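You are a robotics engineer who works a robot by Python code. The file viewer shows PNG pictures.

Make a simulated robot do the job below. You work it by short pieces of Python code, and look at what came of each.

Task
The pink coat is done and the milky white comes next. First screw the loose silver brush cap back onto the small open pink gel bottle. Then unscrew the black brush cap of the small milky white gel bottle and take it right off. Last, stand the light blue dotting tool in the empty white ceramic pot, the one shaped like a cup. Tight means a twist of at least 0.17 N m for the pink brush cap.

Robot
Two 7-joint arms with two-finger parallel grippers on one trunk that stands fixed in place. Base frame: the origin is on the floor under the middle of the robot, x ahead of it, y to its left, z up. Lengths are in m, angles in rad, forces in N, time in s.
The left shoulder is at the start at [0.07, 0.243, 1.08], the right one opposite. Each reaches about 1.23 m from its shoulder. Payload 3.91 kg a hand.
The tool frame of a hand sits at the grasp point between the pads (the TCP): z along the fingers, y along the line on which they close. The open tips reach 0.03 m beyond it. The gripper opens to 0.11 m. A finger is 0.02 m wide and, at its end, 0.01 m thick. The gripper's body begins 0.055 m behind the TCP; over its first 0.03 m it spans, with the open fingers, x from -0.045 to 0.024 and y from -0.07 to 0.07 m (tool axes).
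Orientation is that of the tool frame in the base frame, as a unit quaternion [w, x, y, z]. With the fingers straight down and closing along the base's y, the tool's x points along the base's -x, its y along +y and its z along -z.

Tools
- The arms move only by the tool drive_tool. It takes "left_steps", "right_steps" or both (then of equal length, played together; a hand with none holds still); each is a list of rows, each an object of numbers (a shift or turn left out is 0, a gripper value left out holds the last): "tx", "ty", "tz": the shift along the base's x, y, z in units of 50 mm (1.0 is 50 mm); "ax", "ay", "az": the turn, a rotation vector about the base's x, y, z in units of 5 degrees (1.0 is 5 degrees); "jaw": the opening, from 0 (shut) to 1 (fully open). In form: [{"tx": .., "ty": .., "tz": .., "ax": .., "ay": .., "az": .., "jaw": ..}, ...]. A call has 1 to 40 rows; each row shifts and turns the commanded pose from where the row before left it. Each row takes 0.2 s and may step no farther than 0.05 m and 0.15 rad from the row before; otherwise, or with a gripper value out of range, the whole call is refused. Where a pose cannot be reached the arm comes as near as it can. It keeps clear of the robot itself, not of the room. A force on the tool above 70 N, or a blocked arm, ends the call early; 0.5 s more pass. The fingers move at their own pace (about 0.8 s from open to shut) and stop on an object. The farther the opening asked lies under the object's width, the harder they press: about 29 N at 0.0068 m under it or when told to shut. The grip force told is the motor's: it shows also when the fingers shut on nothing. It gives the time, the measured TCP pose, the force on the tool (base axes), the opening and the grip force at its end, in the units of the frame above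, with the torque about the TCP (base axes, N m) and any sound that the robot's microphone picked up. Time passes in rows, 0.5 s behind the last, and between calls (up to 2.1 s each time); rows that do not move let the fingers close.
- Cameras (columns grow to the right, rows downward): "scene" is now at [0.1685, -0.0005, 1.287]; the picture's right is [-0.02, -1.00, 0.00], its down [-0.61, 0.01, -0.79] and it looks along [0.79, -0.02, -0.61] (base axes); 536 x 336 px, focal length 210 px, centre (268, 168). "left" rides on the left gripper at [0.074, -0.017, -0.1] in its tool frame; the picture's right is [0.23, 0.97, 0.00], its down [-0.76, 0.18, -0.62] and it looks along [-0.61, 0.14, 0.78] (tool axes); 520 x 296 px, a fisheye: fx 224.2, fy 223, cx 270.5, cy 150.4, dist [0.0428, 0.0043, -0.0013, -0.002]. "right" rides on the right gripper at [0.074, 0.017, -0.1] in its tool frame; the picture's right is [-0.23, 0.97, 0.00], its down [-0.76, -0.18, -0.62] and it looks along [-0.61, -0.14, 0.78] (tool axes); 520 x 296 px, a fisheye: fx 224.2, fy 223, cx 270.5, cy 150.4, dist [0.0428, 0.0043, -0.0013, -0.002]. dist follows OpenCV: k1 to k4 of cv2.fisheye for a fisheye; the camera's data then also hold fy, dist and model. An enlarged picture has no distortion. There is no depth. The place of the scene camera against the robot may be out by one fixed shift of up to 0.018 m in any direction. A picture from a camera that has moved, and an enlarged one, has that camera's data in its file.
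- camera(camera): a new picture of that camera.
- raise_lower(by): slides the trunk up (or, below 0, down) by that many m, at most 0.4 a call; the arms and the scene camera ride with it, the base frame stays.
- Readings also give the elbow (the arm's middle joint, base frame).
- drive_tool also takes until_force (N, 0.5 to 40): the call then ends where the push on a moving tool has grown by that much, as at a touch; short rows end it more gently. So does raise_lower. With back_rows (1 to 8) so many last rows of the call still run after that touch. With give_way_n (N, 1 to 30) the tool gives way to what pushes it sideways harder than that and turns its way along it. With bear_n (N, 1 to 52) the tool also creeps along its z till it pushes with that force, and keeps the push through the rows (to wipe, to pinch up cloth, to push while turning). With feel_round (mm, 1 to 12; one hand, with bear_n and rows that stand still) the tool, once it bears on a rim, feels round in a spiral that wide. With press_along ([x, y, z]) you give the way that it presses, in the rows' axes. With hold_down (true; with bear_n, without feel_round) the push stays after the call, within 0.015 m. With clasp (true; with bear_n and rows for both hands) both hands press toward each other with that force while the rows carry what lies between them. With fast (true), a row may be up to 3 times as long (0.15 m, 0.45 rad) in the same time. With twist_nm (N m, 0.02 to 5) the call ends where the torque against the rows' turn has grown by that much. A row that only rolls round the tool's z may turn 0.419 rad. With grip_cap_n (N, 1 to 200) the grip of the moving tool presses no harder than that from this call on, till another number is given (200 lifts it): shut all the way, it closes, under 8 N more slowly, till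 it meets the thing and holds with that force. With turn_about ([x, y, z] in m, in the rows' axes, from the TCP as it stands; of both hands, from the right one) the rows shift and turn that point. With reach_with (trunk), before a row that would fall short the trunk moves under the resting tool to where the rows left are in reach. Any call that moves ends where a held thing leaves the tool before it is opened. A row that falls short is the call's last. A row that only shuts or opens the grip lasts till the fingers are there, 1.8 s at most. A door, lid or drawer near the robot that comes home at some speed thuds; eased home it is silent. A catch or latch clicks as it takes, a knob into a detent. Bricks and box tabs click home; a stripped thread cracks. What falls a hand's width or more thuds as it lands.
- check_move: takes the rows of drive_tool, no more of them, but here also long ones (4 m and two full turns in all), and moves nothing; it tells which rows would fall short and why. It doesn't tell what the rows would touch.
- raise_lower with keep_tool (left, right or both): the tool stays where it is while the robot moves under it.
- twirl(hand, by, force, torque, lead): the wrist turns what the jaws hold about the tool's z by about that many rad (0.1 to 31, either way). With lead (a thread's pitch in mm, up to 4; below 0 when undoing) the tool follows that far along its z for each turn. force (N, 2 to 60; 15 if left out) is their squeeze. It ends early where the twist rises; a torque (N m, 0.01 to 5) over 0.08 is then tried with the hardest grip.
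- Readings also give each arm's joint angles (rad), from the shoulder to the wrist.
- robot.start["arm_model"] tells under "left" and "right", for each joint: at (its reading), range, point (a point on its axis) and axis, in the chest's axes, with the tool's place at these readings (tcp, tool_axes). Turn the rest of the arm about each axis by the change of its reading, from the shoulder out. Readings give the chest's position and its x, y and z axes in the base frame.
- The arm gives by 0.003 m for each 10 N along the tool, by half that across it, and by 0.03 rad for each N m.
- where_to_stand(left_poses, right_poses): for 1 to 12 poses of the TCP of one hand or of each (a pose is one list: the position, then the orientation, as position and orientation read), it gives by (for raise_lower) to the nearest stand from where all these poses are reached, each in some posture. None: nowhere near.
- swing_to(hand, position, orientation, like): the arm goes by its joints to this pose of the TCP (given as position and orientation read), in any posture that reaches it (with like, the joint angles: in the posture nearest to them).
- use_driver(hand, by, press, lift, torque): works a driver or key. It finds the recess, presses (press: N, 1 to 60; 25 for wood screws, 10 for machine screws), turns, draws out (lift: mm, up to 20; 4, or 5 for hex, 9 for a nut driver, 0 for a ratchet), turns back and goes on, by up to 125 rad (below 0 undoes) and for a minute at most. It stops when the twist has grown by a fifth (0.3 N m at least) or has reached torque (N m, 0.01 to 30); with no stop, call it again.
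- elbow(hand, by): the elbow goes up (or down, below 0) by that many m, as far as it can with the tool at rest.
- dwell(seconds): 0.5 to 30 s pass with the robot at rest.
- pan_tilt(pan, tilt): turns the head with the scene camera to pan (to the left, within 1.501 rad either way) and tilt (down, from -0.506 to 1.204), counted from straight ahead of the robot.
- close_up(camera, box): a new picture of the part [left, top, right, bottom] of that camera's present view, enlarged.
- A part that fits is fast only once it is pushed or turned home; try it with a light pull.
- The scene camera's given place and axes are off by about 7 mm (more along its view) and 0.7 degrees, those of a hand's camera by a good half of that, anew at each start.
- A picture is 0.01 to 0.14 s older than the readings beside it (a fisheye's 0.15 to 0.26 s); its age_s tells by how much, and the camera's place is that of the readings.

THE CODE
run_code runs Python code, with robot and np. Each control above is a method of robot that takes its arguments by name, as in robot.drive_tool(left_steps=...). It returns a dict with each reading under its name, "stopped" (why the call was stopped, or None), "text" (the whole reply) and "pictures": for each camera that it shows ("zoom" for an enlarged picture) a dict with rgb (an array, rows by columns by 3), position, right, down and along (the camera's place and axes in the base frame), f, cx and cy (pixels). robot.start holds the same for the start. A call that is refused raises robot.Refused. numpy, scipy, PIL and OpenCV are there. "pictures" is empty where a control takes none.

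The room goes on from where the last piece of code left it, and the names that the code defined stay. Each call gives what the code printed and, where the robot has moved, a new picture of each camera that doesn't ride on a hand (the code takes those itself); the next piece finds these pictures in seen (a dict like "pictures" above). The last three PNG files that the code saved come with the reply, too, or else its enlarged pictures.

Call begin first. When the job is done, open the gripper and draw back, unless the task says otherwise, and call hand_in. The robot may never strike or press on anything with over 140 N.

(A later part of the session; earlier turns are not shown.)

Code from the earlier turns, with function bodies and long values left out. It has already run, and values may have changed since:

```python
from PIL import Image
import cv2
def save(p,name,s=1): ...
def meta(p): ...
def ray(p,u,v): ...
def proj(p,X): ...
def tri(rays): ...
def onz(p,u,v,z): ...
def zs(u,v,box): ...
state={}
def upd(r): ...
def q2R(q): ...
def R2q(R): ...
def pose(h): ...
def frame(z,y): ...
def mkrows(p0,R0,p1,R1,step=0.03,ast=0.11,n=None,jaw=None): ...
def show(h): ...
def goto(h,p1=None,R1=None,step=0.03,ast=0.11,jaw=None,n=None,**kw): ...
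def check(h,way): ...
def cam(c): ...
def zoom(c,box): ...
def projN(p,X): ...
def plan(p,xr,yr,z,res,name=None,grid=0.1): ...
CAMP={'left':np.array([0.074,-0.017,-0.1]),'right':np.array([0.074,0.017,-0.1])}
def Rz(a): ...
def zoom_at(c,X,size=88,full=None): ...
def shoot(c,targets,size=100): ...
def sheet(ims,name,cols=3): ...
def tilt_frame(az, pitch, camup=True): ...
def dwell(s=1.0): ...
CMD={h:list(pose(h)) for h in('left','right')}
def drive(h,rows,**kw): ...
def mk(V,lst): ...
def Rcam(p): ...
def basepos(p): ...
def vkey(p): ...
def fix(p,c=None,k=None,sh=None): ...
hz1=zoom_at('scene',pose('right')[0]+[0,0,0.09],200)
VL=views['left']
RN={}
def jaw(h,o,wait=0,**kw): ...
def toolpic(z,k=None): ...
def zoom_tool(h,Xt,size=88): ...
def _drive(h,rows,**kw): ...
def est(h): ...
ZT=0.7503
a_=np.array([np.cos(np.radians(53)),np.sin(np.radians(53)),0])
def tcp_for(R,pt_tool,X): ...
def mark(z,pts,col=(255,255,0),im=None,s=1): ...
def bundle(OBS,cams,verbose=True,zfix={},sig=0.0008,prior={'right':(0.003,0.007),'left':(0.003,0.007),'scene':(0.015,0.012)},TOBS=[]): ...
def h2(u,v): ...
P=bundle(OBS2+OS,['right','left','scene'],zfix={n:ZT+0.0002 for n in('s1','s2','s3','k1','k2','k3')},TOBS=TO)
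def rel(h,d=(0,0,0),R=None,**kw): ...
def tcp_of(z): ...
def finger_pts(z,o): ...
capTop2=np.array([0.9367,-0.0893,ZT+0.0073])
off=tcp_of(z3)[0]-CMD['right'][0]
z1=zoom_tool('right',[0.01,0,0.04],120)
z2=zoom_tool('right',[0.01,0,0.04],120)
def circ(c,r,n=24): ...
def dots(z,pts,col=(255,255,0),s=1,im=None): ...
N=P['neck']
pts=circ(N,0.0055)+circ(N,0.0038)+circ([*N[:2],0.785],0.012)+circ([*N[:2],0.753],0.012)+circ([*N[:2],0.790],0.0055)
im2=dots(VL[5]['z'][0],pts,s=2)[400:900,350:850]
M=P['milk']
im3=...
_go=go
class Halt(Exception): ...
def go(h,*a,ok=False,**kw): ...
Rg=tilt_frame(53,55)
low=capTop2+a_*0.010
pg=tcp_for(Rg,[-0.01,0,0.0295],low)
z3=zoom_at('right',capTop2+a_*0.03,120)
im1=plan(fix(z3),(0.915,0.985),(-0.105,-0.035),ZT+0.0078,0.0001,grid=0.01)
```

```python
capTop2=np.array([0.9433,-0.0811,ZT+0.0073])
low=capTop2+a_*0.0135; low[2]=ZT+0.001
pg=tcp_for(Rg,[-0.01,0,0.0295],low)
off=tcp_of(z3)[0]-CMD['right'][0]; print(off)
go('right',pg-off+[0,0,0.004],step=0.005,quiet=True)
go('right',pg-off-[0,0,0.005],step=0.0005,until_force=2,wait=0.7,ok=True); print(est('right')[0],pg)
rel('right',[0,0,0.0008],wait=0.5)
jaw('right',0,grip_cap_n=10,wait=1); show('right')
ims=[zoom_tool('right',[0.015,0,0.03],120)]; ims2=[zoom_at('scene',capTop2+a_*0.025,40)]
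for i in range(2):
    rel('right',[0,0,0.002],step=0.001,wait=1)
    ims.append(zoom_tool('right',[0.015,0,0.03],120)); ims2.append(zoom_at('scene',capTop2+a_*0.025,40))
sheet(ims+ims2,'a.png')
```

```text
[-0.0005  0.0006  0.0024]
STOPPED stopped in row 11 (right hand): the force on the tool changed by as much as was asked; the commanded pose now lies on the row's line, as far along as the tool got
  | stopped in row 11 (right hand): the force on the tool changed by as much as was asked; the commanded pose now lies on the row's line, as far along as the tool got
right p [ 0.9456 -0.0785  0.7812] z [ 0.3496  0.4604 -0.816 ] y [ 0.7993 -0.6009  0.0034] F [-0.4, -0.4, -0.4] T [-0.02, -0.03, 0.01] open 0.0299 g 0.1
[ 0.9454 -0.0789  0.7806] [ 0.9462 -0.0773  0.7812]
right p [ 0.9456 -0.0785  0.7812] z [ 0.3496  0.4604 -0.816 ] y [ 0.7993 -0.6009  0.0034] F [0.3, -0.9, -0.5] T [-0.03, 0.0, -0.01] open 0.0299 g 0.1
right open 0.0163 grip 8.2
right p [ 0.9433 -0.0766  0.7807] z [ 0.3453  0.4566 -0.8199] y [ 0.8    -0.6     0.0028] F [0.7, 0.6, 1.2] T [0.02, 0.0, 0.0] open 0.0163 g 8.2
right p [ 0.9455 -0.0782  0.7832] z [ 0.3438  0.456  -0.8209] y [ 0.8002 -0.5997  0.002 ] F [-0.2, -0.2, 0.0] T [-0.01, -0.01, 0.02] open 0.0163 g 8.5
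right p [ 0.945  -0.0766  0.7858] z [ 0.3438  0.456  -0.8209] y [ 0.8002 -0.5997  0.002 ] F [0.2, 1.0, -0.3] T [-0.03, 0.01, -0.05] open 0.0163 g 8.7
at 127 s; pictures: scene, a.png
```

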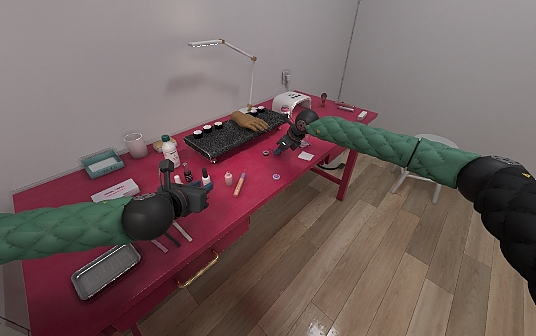

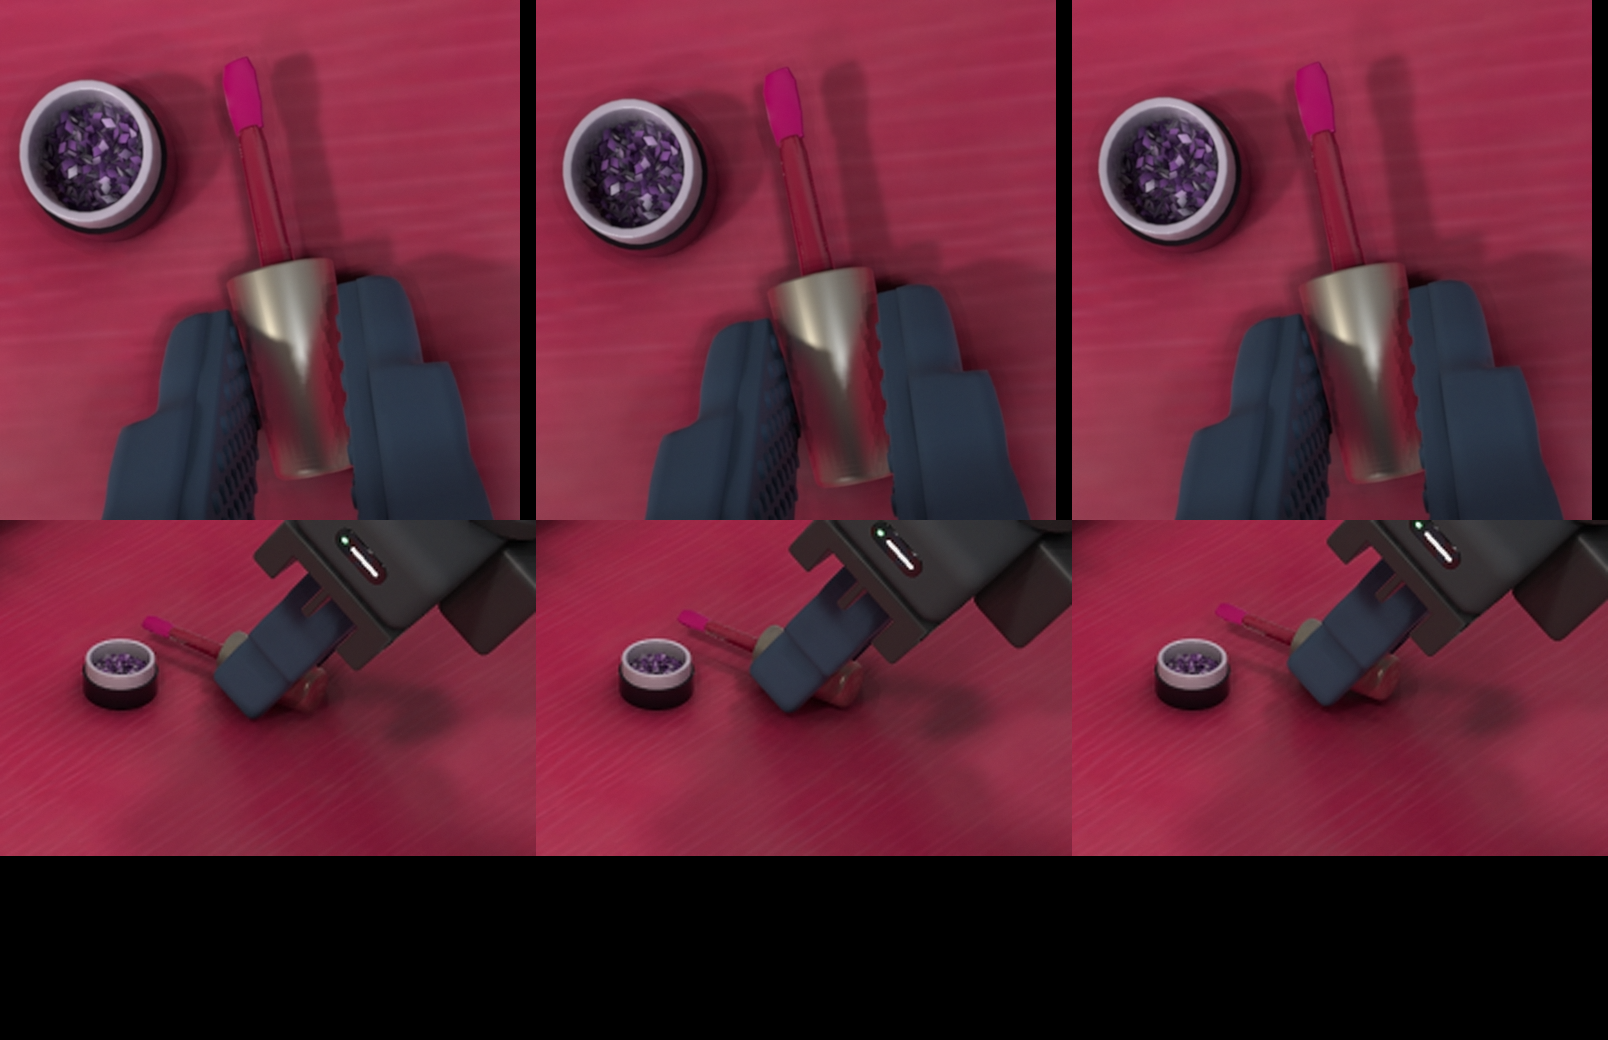

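```python
f=cam('right'); u,v=proj(toolpic(dict(f,cam='right')),[0.02,0,0.035]); BOXR=[int(u-60),int(v-60),int(u+60),int(v+60)]; print(BOXR)
def zbox(h,box):
    z=zoom(h,box); z['cam']=h
    if h!='scene': z['tcp']=pose(h); z['o']=state[h+'_opening']
    return z
ims=[zbox('right',BOXR)]
rel('right',[0,0,0.008],step=0.004,quiet=True); rel('right',-a_*0.02,step=0.01,quiet=True); rel('right',[0,0,-0.005],step=0.005,wait=1)
ims.append(zbox('right',BOXR)); dwell(15); show('right'); ims.append(zbox('right',BOXR))
sheet(ims,'a.png')
```

```text
[204, 27, 324, 147]
right p [ 0.9329 -0.0916  0.7877] z [ 0.3453  0.4566 -0.8199] y [ 0.8    -0.6     0.0028] F [1.2, -0.3, 0.9] T [-0.01, 0.01, 0.02] open 0.0163 g 8.4
right p [ 0.9329 -0.0916  0.7877] z [ 0.3453  0.4566 -0.8199] y [ 0.8    -0.6     0.0028] F [-0.7, -1.1, -0.1] T [-0.03, 0.02, 0.03] open 0.0163 g 8.9
at 146 s; pictures: scene, a.png
```

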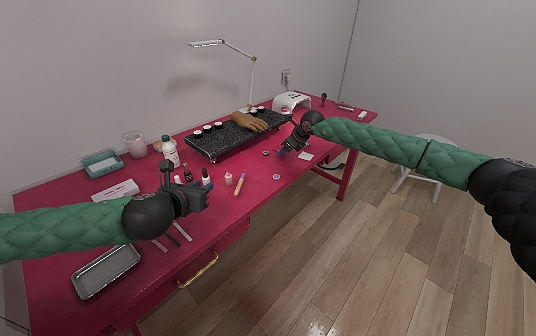

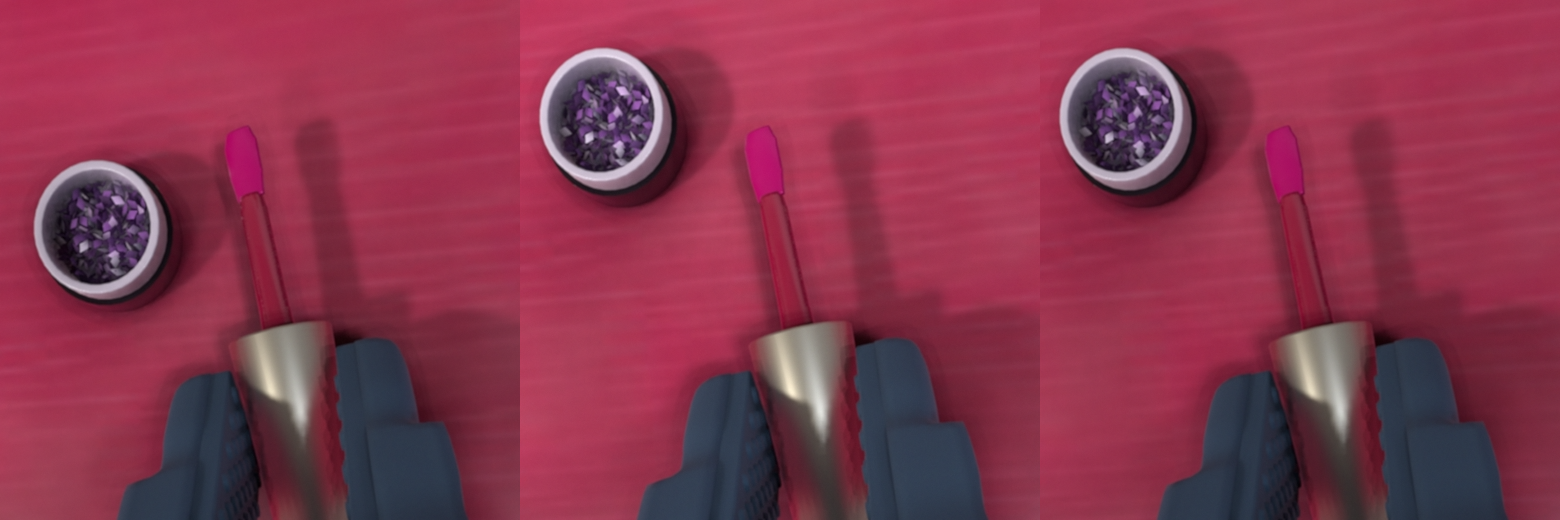

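```python
from scipy.spatial import cKDTree
def boxpts(lo,hi,d=0.004):
    g=[np.linspace(l,h,max(2,int(np.ceil((h-l)/d))+1)) for l,h in zip(lo,hi)]
    G=np.stack(np.meshgrid(*g,indexing='ij'),-1); m=np.zeros(G.shape[:3],bool); m[[0,-1]]=1;m[:,[0,-1]]=1;m[:,:,[0,-1]]=1
    return G[m]
def parts(h,o):
    Pp={}
    for s in(-1,1):
        a=boxpts([-0.01,o/2,0.012],[0.01,o/2+0.01,0.03],0.002); b=boxpts([-0.0115,o/2,-0.055],[0.0115,o/2+0.015,0.012],0.003)
        Pp['f%d'%s]=np.vstack([a,b])*[1,s,1]
    Pp['rail']=boxpts([-0.024,-0.062,-0.108],[0.024,0.062,-0.055])
    Pp['bump']=boxpts([-0.045,-0.025,-0.108],[-0.02,0.025,-0.06])
    th=np.linspace(0,2*np.pi,60); Pp['wrist']=np.array([[0.04*np.cos(t),0.04*np.sin(t),z] for t in th for z in np.linspace(-0.15,-0.108,10)])
    rs=np.random.RandomState(0).randn(1500,3); Pp['ball']=rs/np.linalg.norm(rs,axis=1)[:,None]*0.054+[0,0,-0.19]
    Pp['cam']=boxpts([-0.013,-0.013,-0.025],[0.013,0.013,0.0],0.003)@RN[h].T+CAMP[h]
    c=CAMP[h]-RN[h][:,2]*0.014; e=np.array([0.035,0,-0.135])
    Pp['stalk']=np.vstack([c+(e-c)*t+boxpts([-.006]*3,[.006]*3,0.012) for t in np.linspace(0,1,12)]+[c+[0,0,-0.03]+(e+[0,0,-0.008]-c-[0,0,-0.03])*t for t in np.linspace(0,1,12)])
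    return Pp
def world(h,p,R,o): return {k:v@R.T+p for k,v in parts(h,o).items()}
def gap(A,B):
    best=(9,)
    for kb,vb in B.items():
        T=cKDTree(vb)
        for ka,va in A.items():
            d=T.query(va)[0].min()
            if d<best[0]: best=(round(float(d),4),ka,kb)
    return best
Wd=world('right',*hz1['tcp'],0.11)
im=None
for k,v in Wd.items():
    hull=cv2.convexHull((np.array(projN(fix(hz1),v)).T*2).astype(np.int32))
    if im is None: im=cv2.resize(hz1['rgb'],None,fx=2,fy=2)
    cv2.polylines(im,[hull],True,(255,255,0),1)
Image.fromarray(im).save('a.png')
```

```text
at 146 s; pictures: a.png
```

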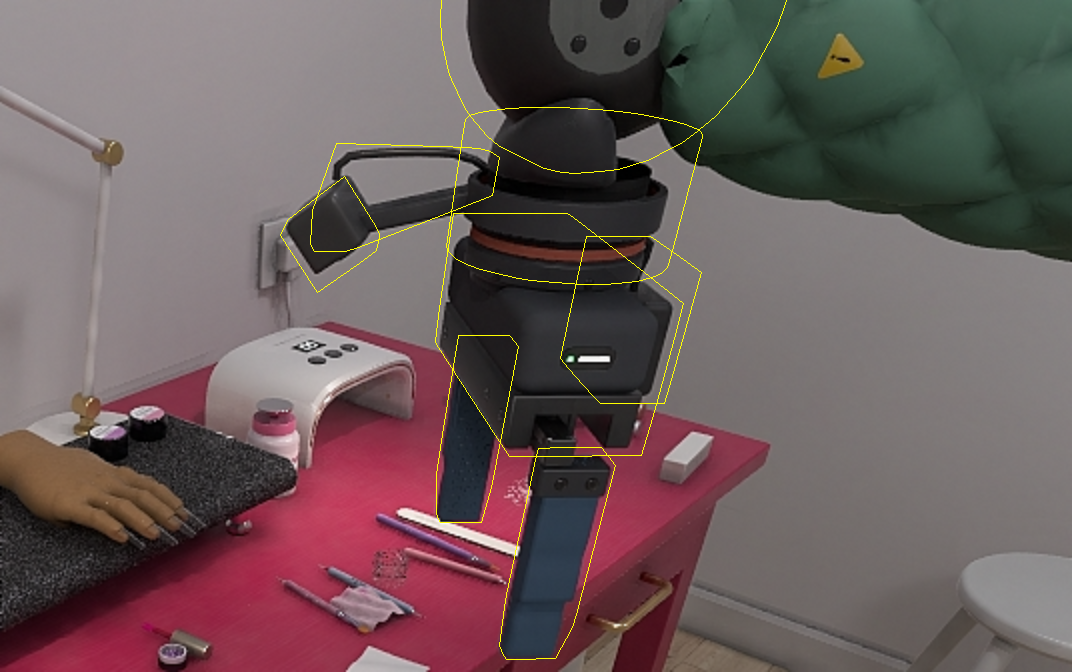

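```python
PB=P['neck'].copy()
RL=tilt_frame(-10,20)
pL=tcp_for(RL,[0,0,0.015],[PB[0],PB[1],0.7745]); print('pL',pL)
WL=world('left',pL,RL,0.027)
print({k:round(v[:,2].min()-ZT,4) for k,v in WL.items()})
def cyl(c,r,z0,z1): return np.array([[c[0]+r*np.cos(t),c[1]+r*np.sin(t),z] for t in np.linspace(0,6.28,30) for z in np.linspace(z0,z1,12)])
pen=np.array([np.array([0.694,0.093,0.758])*(1-s)+np.array([0.811,0.072,0.758])*s+0.0078*np.array([0,np.cos(t),np.sin(t)]) for s in np.linspace(0,1,50) for t in np.linspace(0,6.28,14)])
def bott(c): return np.vstack([cyl(c,0.014,ZT,0.79),cyl(c,0.0085,0.79,0.823)])
OBST={'pen':pen,'milk':bott(P['milk']),'base':bott(P['base']),'top':bott(P['top'])}
print('left vs things',gap(world('left',pL,RL,0.04),OBST))
aT=np.array([np.sin(np.radians(57)),0,np.cos(np.radians(57))])
openT=np.array([-0.01,0,0.0295])+aT*0.020+np.array([aT[2],0,-aT[0]])*0.0062; print('open end in tool',openT)
for az in(-70,-90,-110):
    Ri=tilt_frame(az,90+57); pi=tcp_for(Ri,openT,[PB[0],PB[1],0.79]); Wi=world('right',pi,Ri,0.016)
    print(az,Ri@aT,gap(Wi,WL),gap(Wi,OBST),min(v[:,2].min() for v in Wi.values()))
for az in range(-180,180,30):
    Rv=tilt_frame(az,90); print(az,gap(world('right',[PB[0],PB[1],0.83],Rv,0.024),WL),end=';')
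print()
check('left',[(pL-RL[:,2]*0.07+[0,0,0.02],RL),(pL,RL)])
Ri=tilt_frame(-90,147)
check('right',[([0.86,-0.1,0.9],tilt_frame(53,55)),([0.82,-0.05,0.92],tilt_frame(0,90)),([0.80,0.0,0.92],tilt_frame(-90,100)),([0.77,0.08,0.9],Ri),(tcp_for(Ri,openT,[PB[0],PB[1],0.79]),Ri)])
```

```text
pL [0.7543 0.1249 0.7796]
{'f-1': np.float64(0.0097), 'f1': np.float64(0.0097), 'rail': np.float64(0.0256), 'bump': np.float64(0.0076), 'wrist': np.float64(0.0287), 'ball': np.float64(0.0405), 'cam': np.float64(0.1238), 'stalk': np.float64(0.1007)}
left vs things (0.003, 'f1', 'pen')
open end in tool [0.0102 0.     0.0352]
-70 [ 0. -0. -1.] (0.002, 'f1', 'f1') (0.0378, 'f1', 'pen') 0.7928054644844706
-90 [ 0. -0. -1.] (0.0037, 'f1', 'f1') (0.0396, 'f1', 'pen') 0.7928054644844706
-110 [-0. -0. -1.] (0.0051, 'f1', 'f1') (0.0396, 'f-1', 'pen') 0.7928054644844706
-180 (0.0079, 'f1', 'f-1');-150 (0.0059, 'f1', 'f-1');-120 (0.0061, 'f1', 'f-1');-90 (0.0058, 'f1', 'f1');-60 (0.0063, 'f1', 'f1');-30 (0.0068, 'f1', 'f1');0 (0.0079, 'f-1', 'f-1');30 (0.0059, 'f-1', 'f-1');60 (0.0061, 'f-1', 'f-1');90 (0.0058, 'f-1', 'f1');120 (0.0063, 'f-1', 'f1');150 (0.0068, 'f-1', 'f1');
every row is in reach
every row is in reach
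at 146 s; pictures: scene
```

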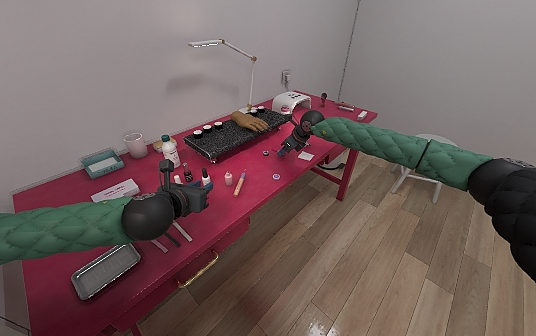

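```python
pL=tcp_for(RL,[0,0,0.015],[PB[0],PB[1],0.774])
go('left',pL-RL[:,2]*0.075+[0,0,0.03],RL,step=0.02,jaw=0.037/0.11,quiet=True)
go('left',pL-RL[:,2]*0.04+[0,0,0.002],RL,step=0.008,until_force=5,wait=1)
print(state['left_elbow'])
zl=zoom_at('left',[PB[0],PB[1],0.78],120)
def bottle_pts(N): return circ([N[0],N[1],0.8011],0.0055)+circ([N[0],N[1],0.8011],0.0038)+circ([*N[:2],0.784],0.0137)+circ([*N[:2],0.753],0.0137)
print(tcp_of(zl)[0]-CMD['left'][0])
sheet([dots(zl,bottle_pts(PB),s=1.5),cv2.resize(zoom_at('scene',pL,90)['rgb'],None,fx=1.45,fy=1.45)],'a.png',2)
```

```text
left p [0.7139 0.1358 0.7956] z [ 0.928  -0.1618 -0.3357] y [-0.1715 -0.9852  0.001 ] F [0.0, 0.3, 0.1] T [-0.01, -0.04, 0.04] open 0.0367 g 0.1
[0.3822, 0.6415, 0.89]
[-0.004   0.004   0.0007]
at 151 s; pictures: scene, a.png
```

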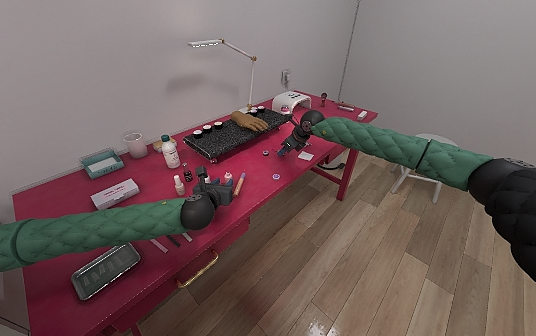

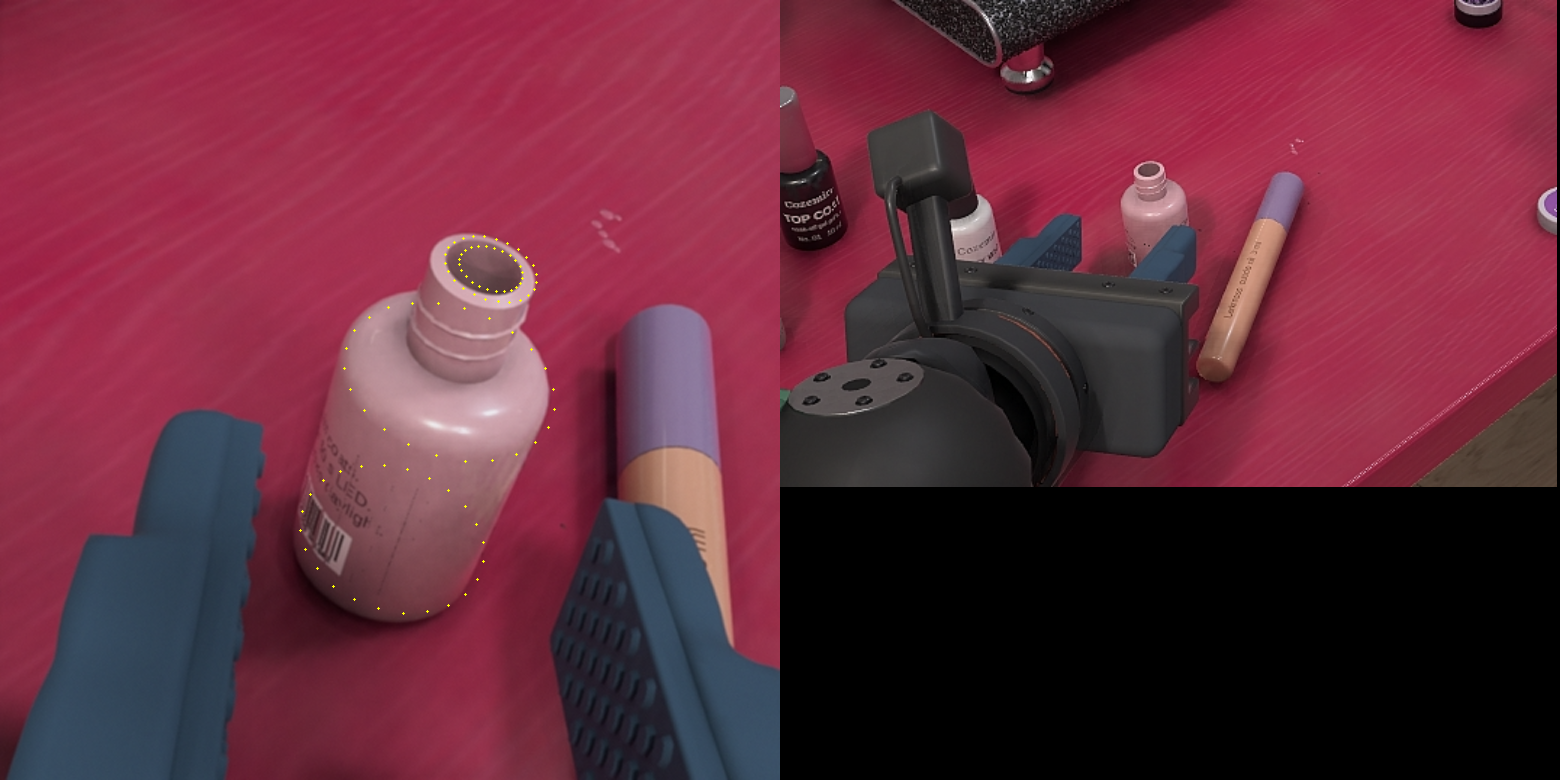

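```python
def px(u,v,s): return (u+.5)/s-.5,(v+.5)/s-.5
Nn=onz(fix(zl),*px(482,269,1.5),0.8011); print(Nn)
pt,Rt=tcp_of(zl)
d=tcp_for(Rt,[0,0,0.015],[Nn[0],Nn[1],0.774])-pt; print(d)
lat=RL[:,1]*(d@RL[:,1])
rel('left',lat,quiet=True); rel('left',d-lat,step=0.004,until_force=4,wait=1)
zl=zoom_at('left',[PB[0],PB[1],0.785],130); print(tcp_of(zl)[0])
sheet([dots(zl,bottle_pts(PB),s=1.5),cv2.resize(zoom_at('scene',pL,90)['rgb'],None,fx=1.45,fy=1.45)],'a.png',2)
```

```text
[0.7678 0.1236 0.8011]
[ 0.0406 -0.0095 -0.0165]
left p [0.7534 0.1219 0.7791] z [ 0.9277 -0.163  -0.3358] y [-0.1731 -0.9849 -0.0001] F [-0.1, 0.7, 0.4] T [0.01, 0.0, 0.0] open 0.0367 g 0.1
[0.7525 0.1227 0.779 ]
at 155 s; pictures: scene, a.png
```

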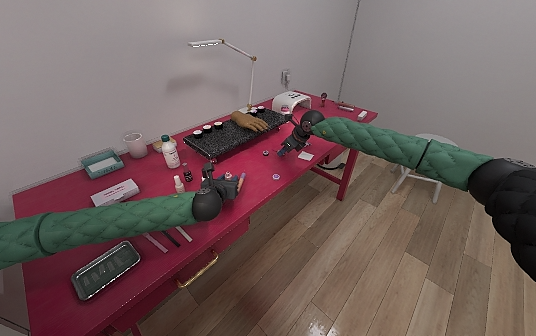

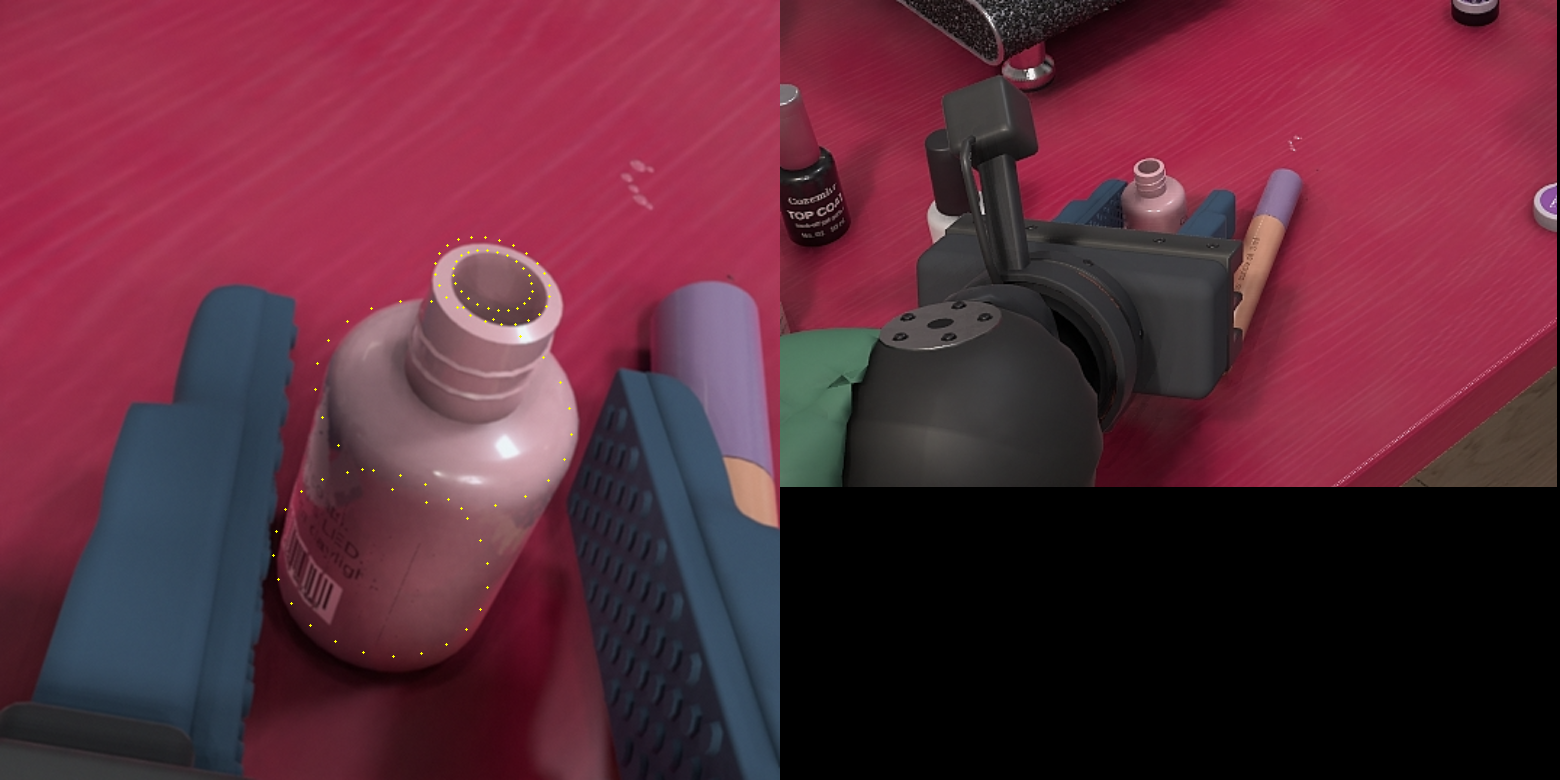

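```python
Nn=onz(fix(zl),*px(498,290,1.5),0.8011); pt,Rt=tcp_of(zl); nt=Rt.T@(np.array([Nn[0],Nn[1],0.774])-pt); print(Nn,nt)
if abs(nt[1])>0.0005: rel('left',Rt[:,1]*nt[1],wait=0.5)
f=cam('left'); u,v=proj(fix(dict(f,cam='left')),[PB[0],PB[1],0.80]); print(u,v)
BOXL=[int(u-62),max(0,int(v-62)),int(u+62),max(0,int(v-62))+124]
za=zbox('left',BOXL)
jaw('left',0,grip_cap_n=6,wait=1); show('left')
zb=zbox('left',BOXL)
jaw('left',0,grip_cap_n=20,wait=1); show('left'); show('right')
zc=zbox('left',BOXL)
sheet([za,zb,zc],'a.png')
```

```text
[0.7668 0.1221 0.8011] [ 0.0001 -0.0019  0.015 ]
left p [0.7529 0.1254 0.7787] z [ 0.9277 -0.163  -0.3358] y [-0.1731 -0.9849 -0.0001] F [-0.6, 1.4, 0.3] T [0.0, 0.02, -0.01] open 0.0367 g 0.0
294.93575432210065 96.20037487382012
left open 0.0253 grip 7.1
left p [0.7538 0.1258 0.7794] z [ 0.9262 -0.1634 -0.3397] y [-0.1726 -0.985   0.0031] F [0.3, -0.2, 0.1] T [-0.01, 0.01, 0.02] open 0.0253 g 7.1
left open 0.0251 grip 17.5
left p [0.7536 0.1256 0.7794] z [ 0.9253 -0.1633 -0.3423] y [-0.1726 -0.985   0.0033] F [-0.2, 0.8, 0.1] T [0.01, 0.01, -0.03] open 0.0251 g 17.5
right p [ 0.9325 -0.0939  0.7887] z [ 0.3453  0.4566 -0.8199] y [ 0.8    -0.6     0.0028] F [-0.6, -0.5, 0.5] T [0.02, -0.01, 0.01] open 0.0163 g 8.5
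at 161 s; pictures: scene, a.png
```

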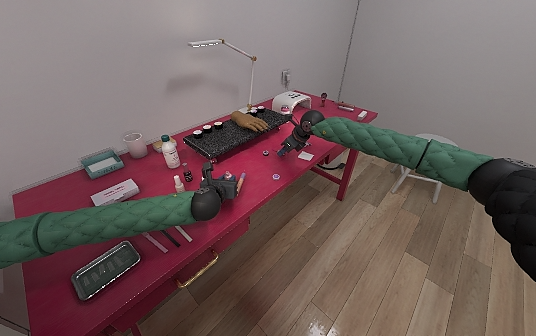

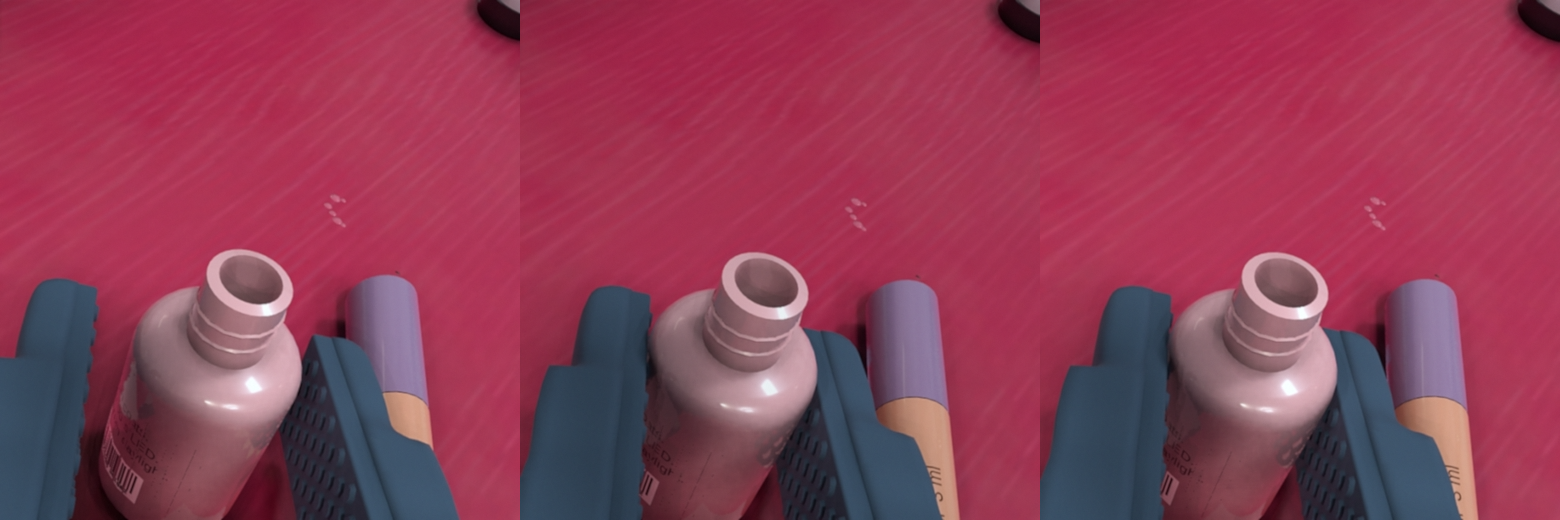

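```python
go('right',[0.91,-0.10,0.82],step=0.008,quiet=True)
go('right',[0.86,-0.08,0.87],step=0.012,quiet=True)
go('right',[0.84,-0.04,0.88],tilt_frame(0,90),step=0.012,ast=0.07,quiet=True)
go('right',[0.82,-0.01,0.89],tilt_frame(-95,100),step=0.012,ast=0.07,quiet=True)
Ri=tilt_frame(-100,147)
go('right',[0.80,0.03,0.89],Ri,step=0.012,ast=0.06,wait=1)
print(state['right_elbow'],state['right_joint angles'])
zr=zbox('right',BOXR)
p,R=pose('right'); zs_=zoom_at('scene',p+R@openT,56)
sheet([zr,zs_],'a.png')
```

```text
right p [0.8004 0.0292 0.8883] z [ 0.1461  0.8283 -0.5409] y [-0.9842  0.177   0.0052] F [-0.1, -0.4, -0.1] T [0.01, 0.01, -0.02] open 0.0163 g 8.4
[0.4846, -0.5303, 0.8885] [1.105, 0.621, -1.103, 1.794, -1.522, 0.881, 2.693]
at 177 s; pictures: scene, a.png
```

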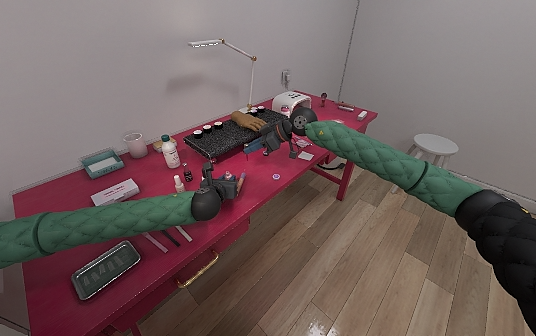

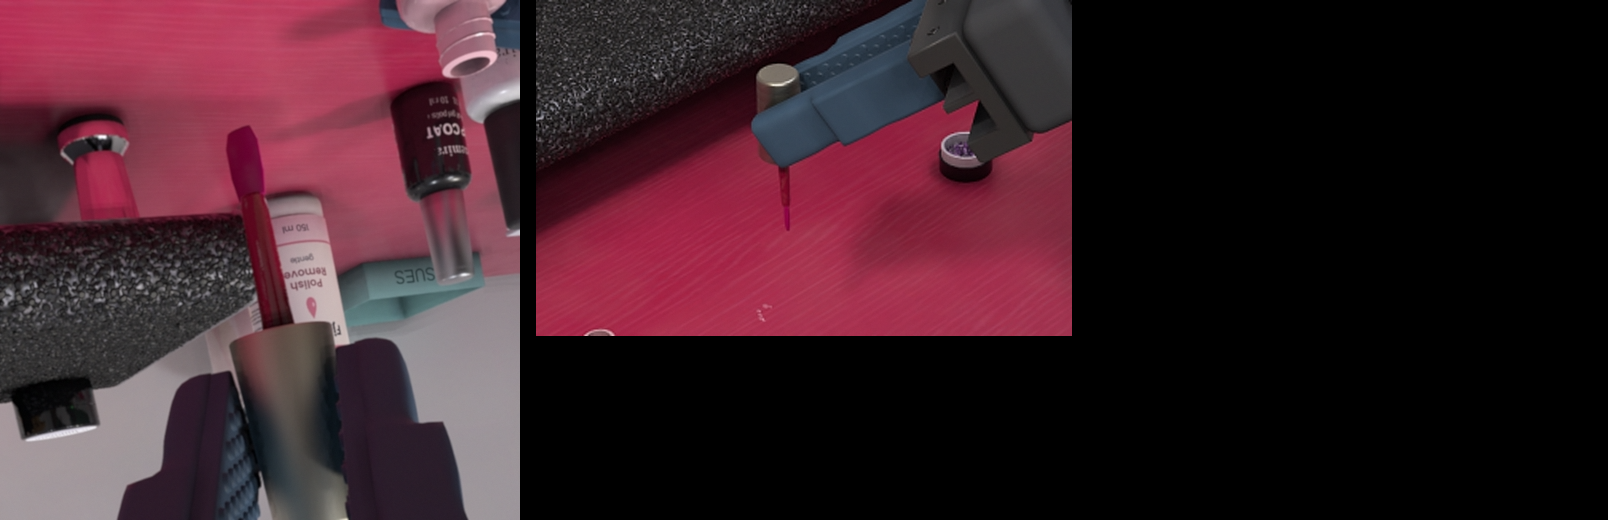

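```python
tipT=openT+0.0343*aT
go('right',tcp_for(Ri,tipT,[PB[0],PB[1],0.83]),step=0.012,quiet=True)
go('right',tcp_for(Ri,tipT,[PB[0],PB[1],0.813]),step=0.004,wait=1)
def look3(name='a.png',X=None,size=64):
    global zr,zl,zs_
    if X is None: X=[PB[0],PB[1],0.825]
    zr=zbox('right',BOXR); zl=zbox('left',[BOXL[0],0,BOXL[2]+20,144]); zs_=zoom_at('scene',X,size)
    sheet([cv2.resize(i['rgb'],None,fx=1.5,fy=1.5,interpolation=cv2.INTER_CUBIC)[:,:780] for i in(zr,zl,zs_)],name,2)
look3()
```

```text
right p [0.7636 0.0999 0.8752] z [ 0.1461  0.8283 -0.5409] y [-0.9842  0.177   0.0052] F [0.1, -0.1, -0.4] T [0.02, 0.04, 0.0] open 0.0163 g 7.9
at 182 s; pictures: scene, a.png
```

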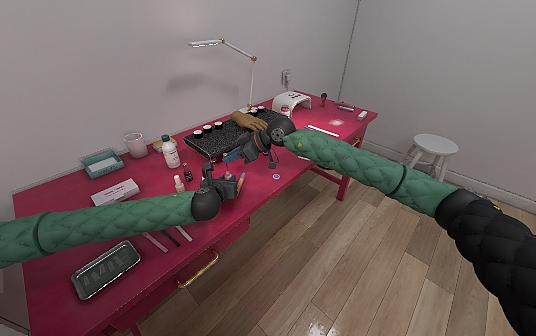

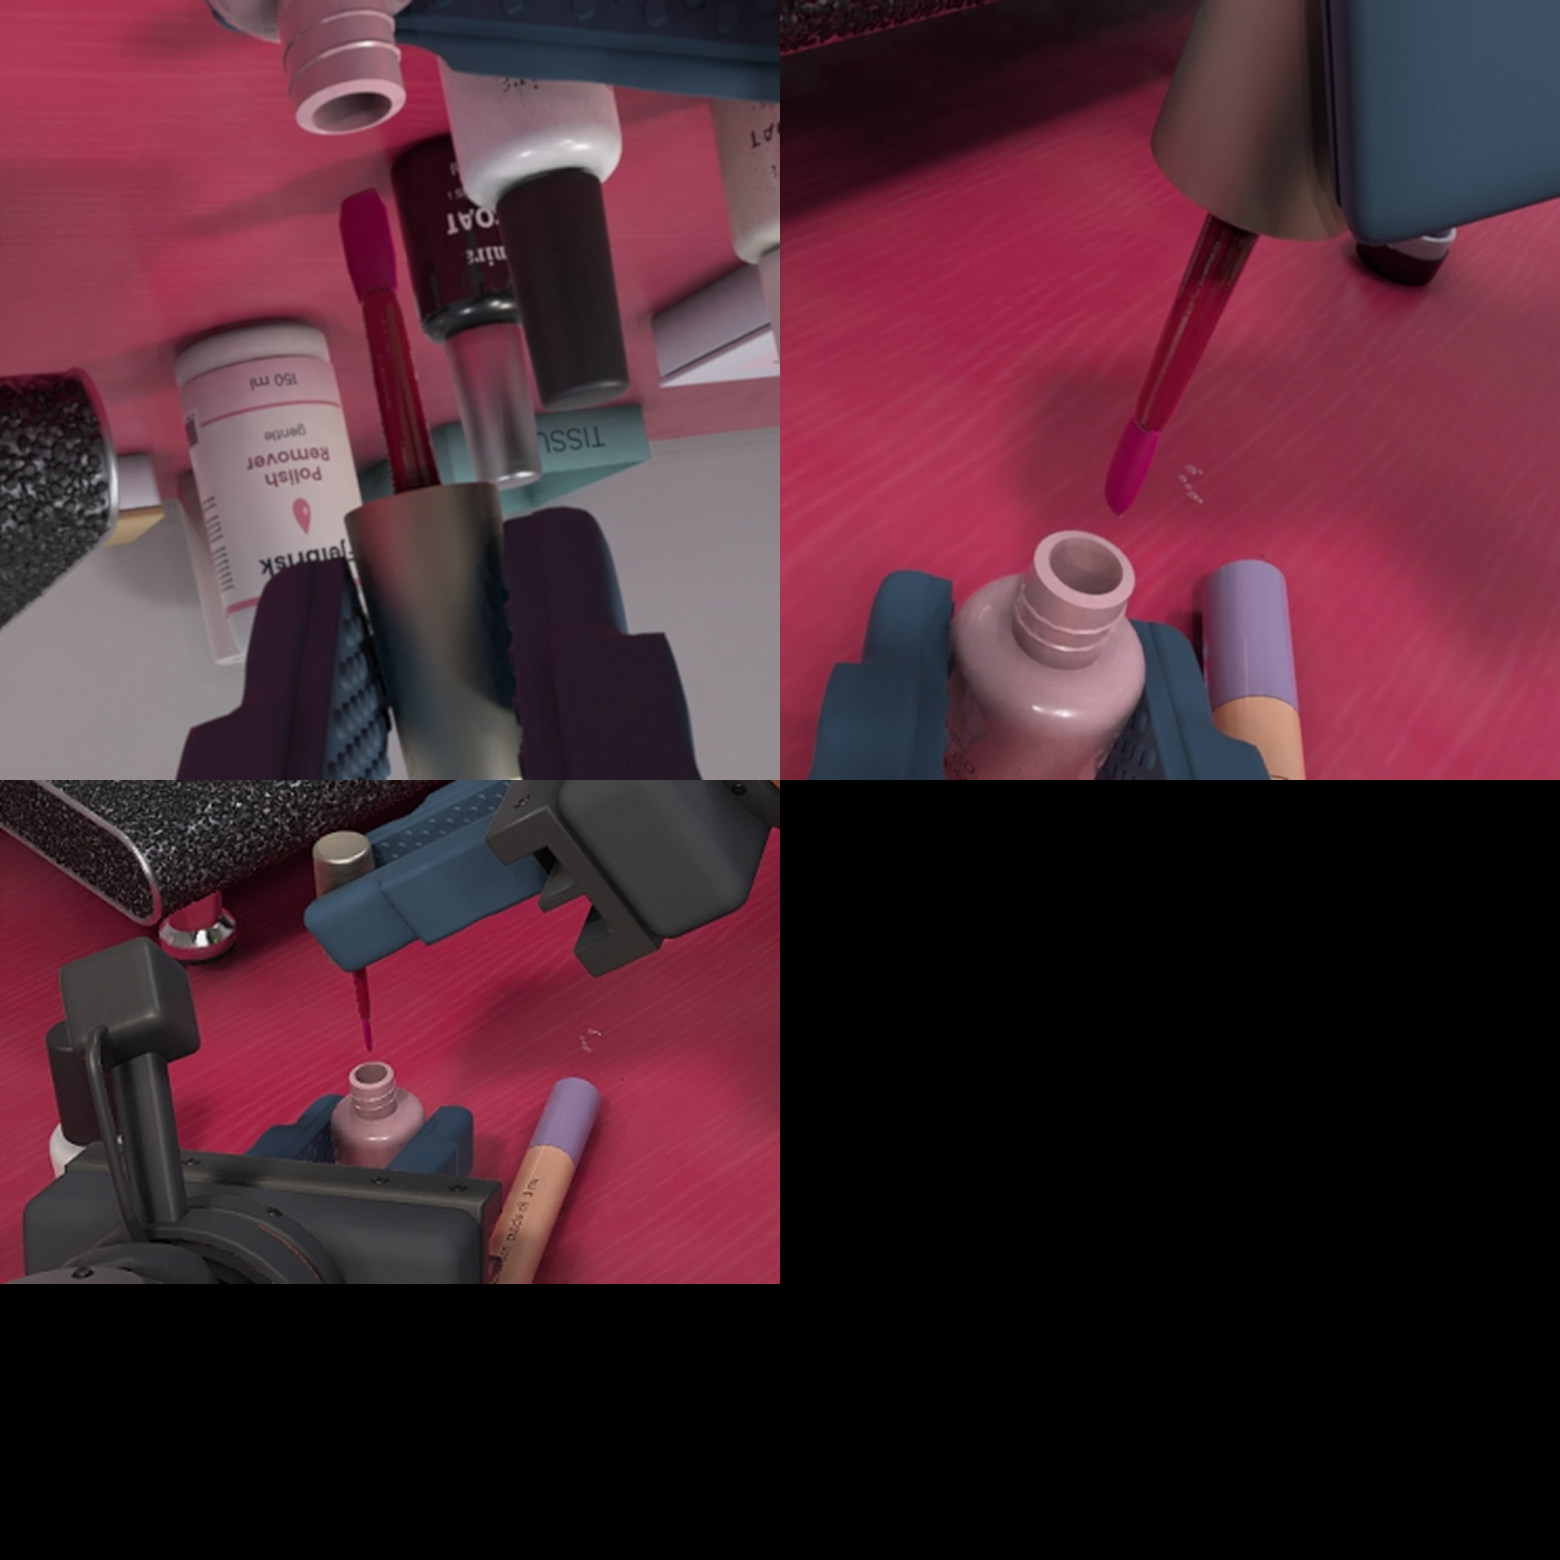

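```python
def r15(z,u,v): return ray(fix(z),*px(u,v,1.5))
def plane(z,p1,p2):
    o,d1=r15(z,*p1); _,d2=r15(z,*p2); n=np.cross(d1,d2); n/=np.linalg.norm(n); return o,n
def at_z(pl,zh):
    A=np.array([n[:2] for o,n in pl]); b=np.array([n@o-n[2]*zh for o,n in pl]); return np.append(np.linalg.lstsq(A,b,rcond=None)[0],zh)
nk,e=tri([r15(zr,351,106),r15(zl,305,567)]); print('neck',nk,e)
tp,e=tri([r15(zr,361,191),r15(zl,338,513)]); print('tip',tp,e)
bb,e=tri([r15(zr,378,295),r15(zl,365,427)]); print('brush base',bb,e)
pl=[plane(zr,(361,191),(422,503)),plane(zl,(338,513),(452,226))]
ax=np.cross(pl[0][1],pl[1][1]); ax/=np.linalg.norm(ax)*np.sign(ax[2]); print('axis up',ax,np.degrees(np.arccos(ax[2])))
pl2=[plane(zr,(378,295),(417,488)),plane(zs_,(369,270),(342,67))]
ax2=np.cross(pl2[0][1],pl2[1][1]); ax2/=np.linalg.norm(ax2)*np.sign(ax2[2]); print('axis up',ax2)
print(at_z(pl,tp[2]),at_z(pl,tp[2]+0.034))
print('scene',at_z([plane(zr,(361,191),(422,503)),plane(zs_,(369,270),(342,67))],tp[2]),tri([r15(zr,351,106),r15(zs_,372,295)]))
```

```text
neck [0.7676 0.124  0.8018] [0.0004 0.0004]
tip [0.7678 0.123  0.8109] [0.0009 0.0009]
brush base [0.7686 0.1237 0.8218] [0.001 0.001]
axis up [0.0184 0.0236 0.9996] 1.7172433377847058
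axis up [ 0.0039 -0.0029  1.    ]
[0.7683 0.1225 0.8109] [0.7689 0.1233 0.8449]
scene [0.7686 0.1235 0.8109] (array([0.7675, 0.1234, 0.802 ]), array([0.0004, 0.0004]))
at 182 s; pictures: none, as the robot has not moved
```

```python
rel('right',[-0.001,0.0009,-0.004],step=0.002,quiet=True)
rel('right',[0,0,-0.014],step=0.001,until_force=2.5,wait=0.8)
rel('right',[0,0,-0.020],step=0.001,until_force=2.5,wait=0.8)
look3(X=[PB[0],PB[1],0.81])
```

```text
right p [0.7637 0.1002 0.8556] z [ 0.1461  0.8283 -0.5409] y [-0.9842  0.177   0.0052] F [-0.3, -0.2, -0.4] T [0.02, 0.02, -0.01] open 0.0163 g 8.6
right p [0.7633 0.1012 0.8352] z [ 0.1461  0.8283 -0.5409] y [-0.9842  0.177   0.0052] F [-0.5, 1.6, -0.5] T [-0.01, 0.02, 0.02] open 0.0163 g 8.5
at 192 s; pictures: scene, a.png
```

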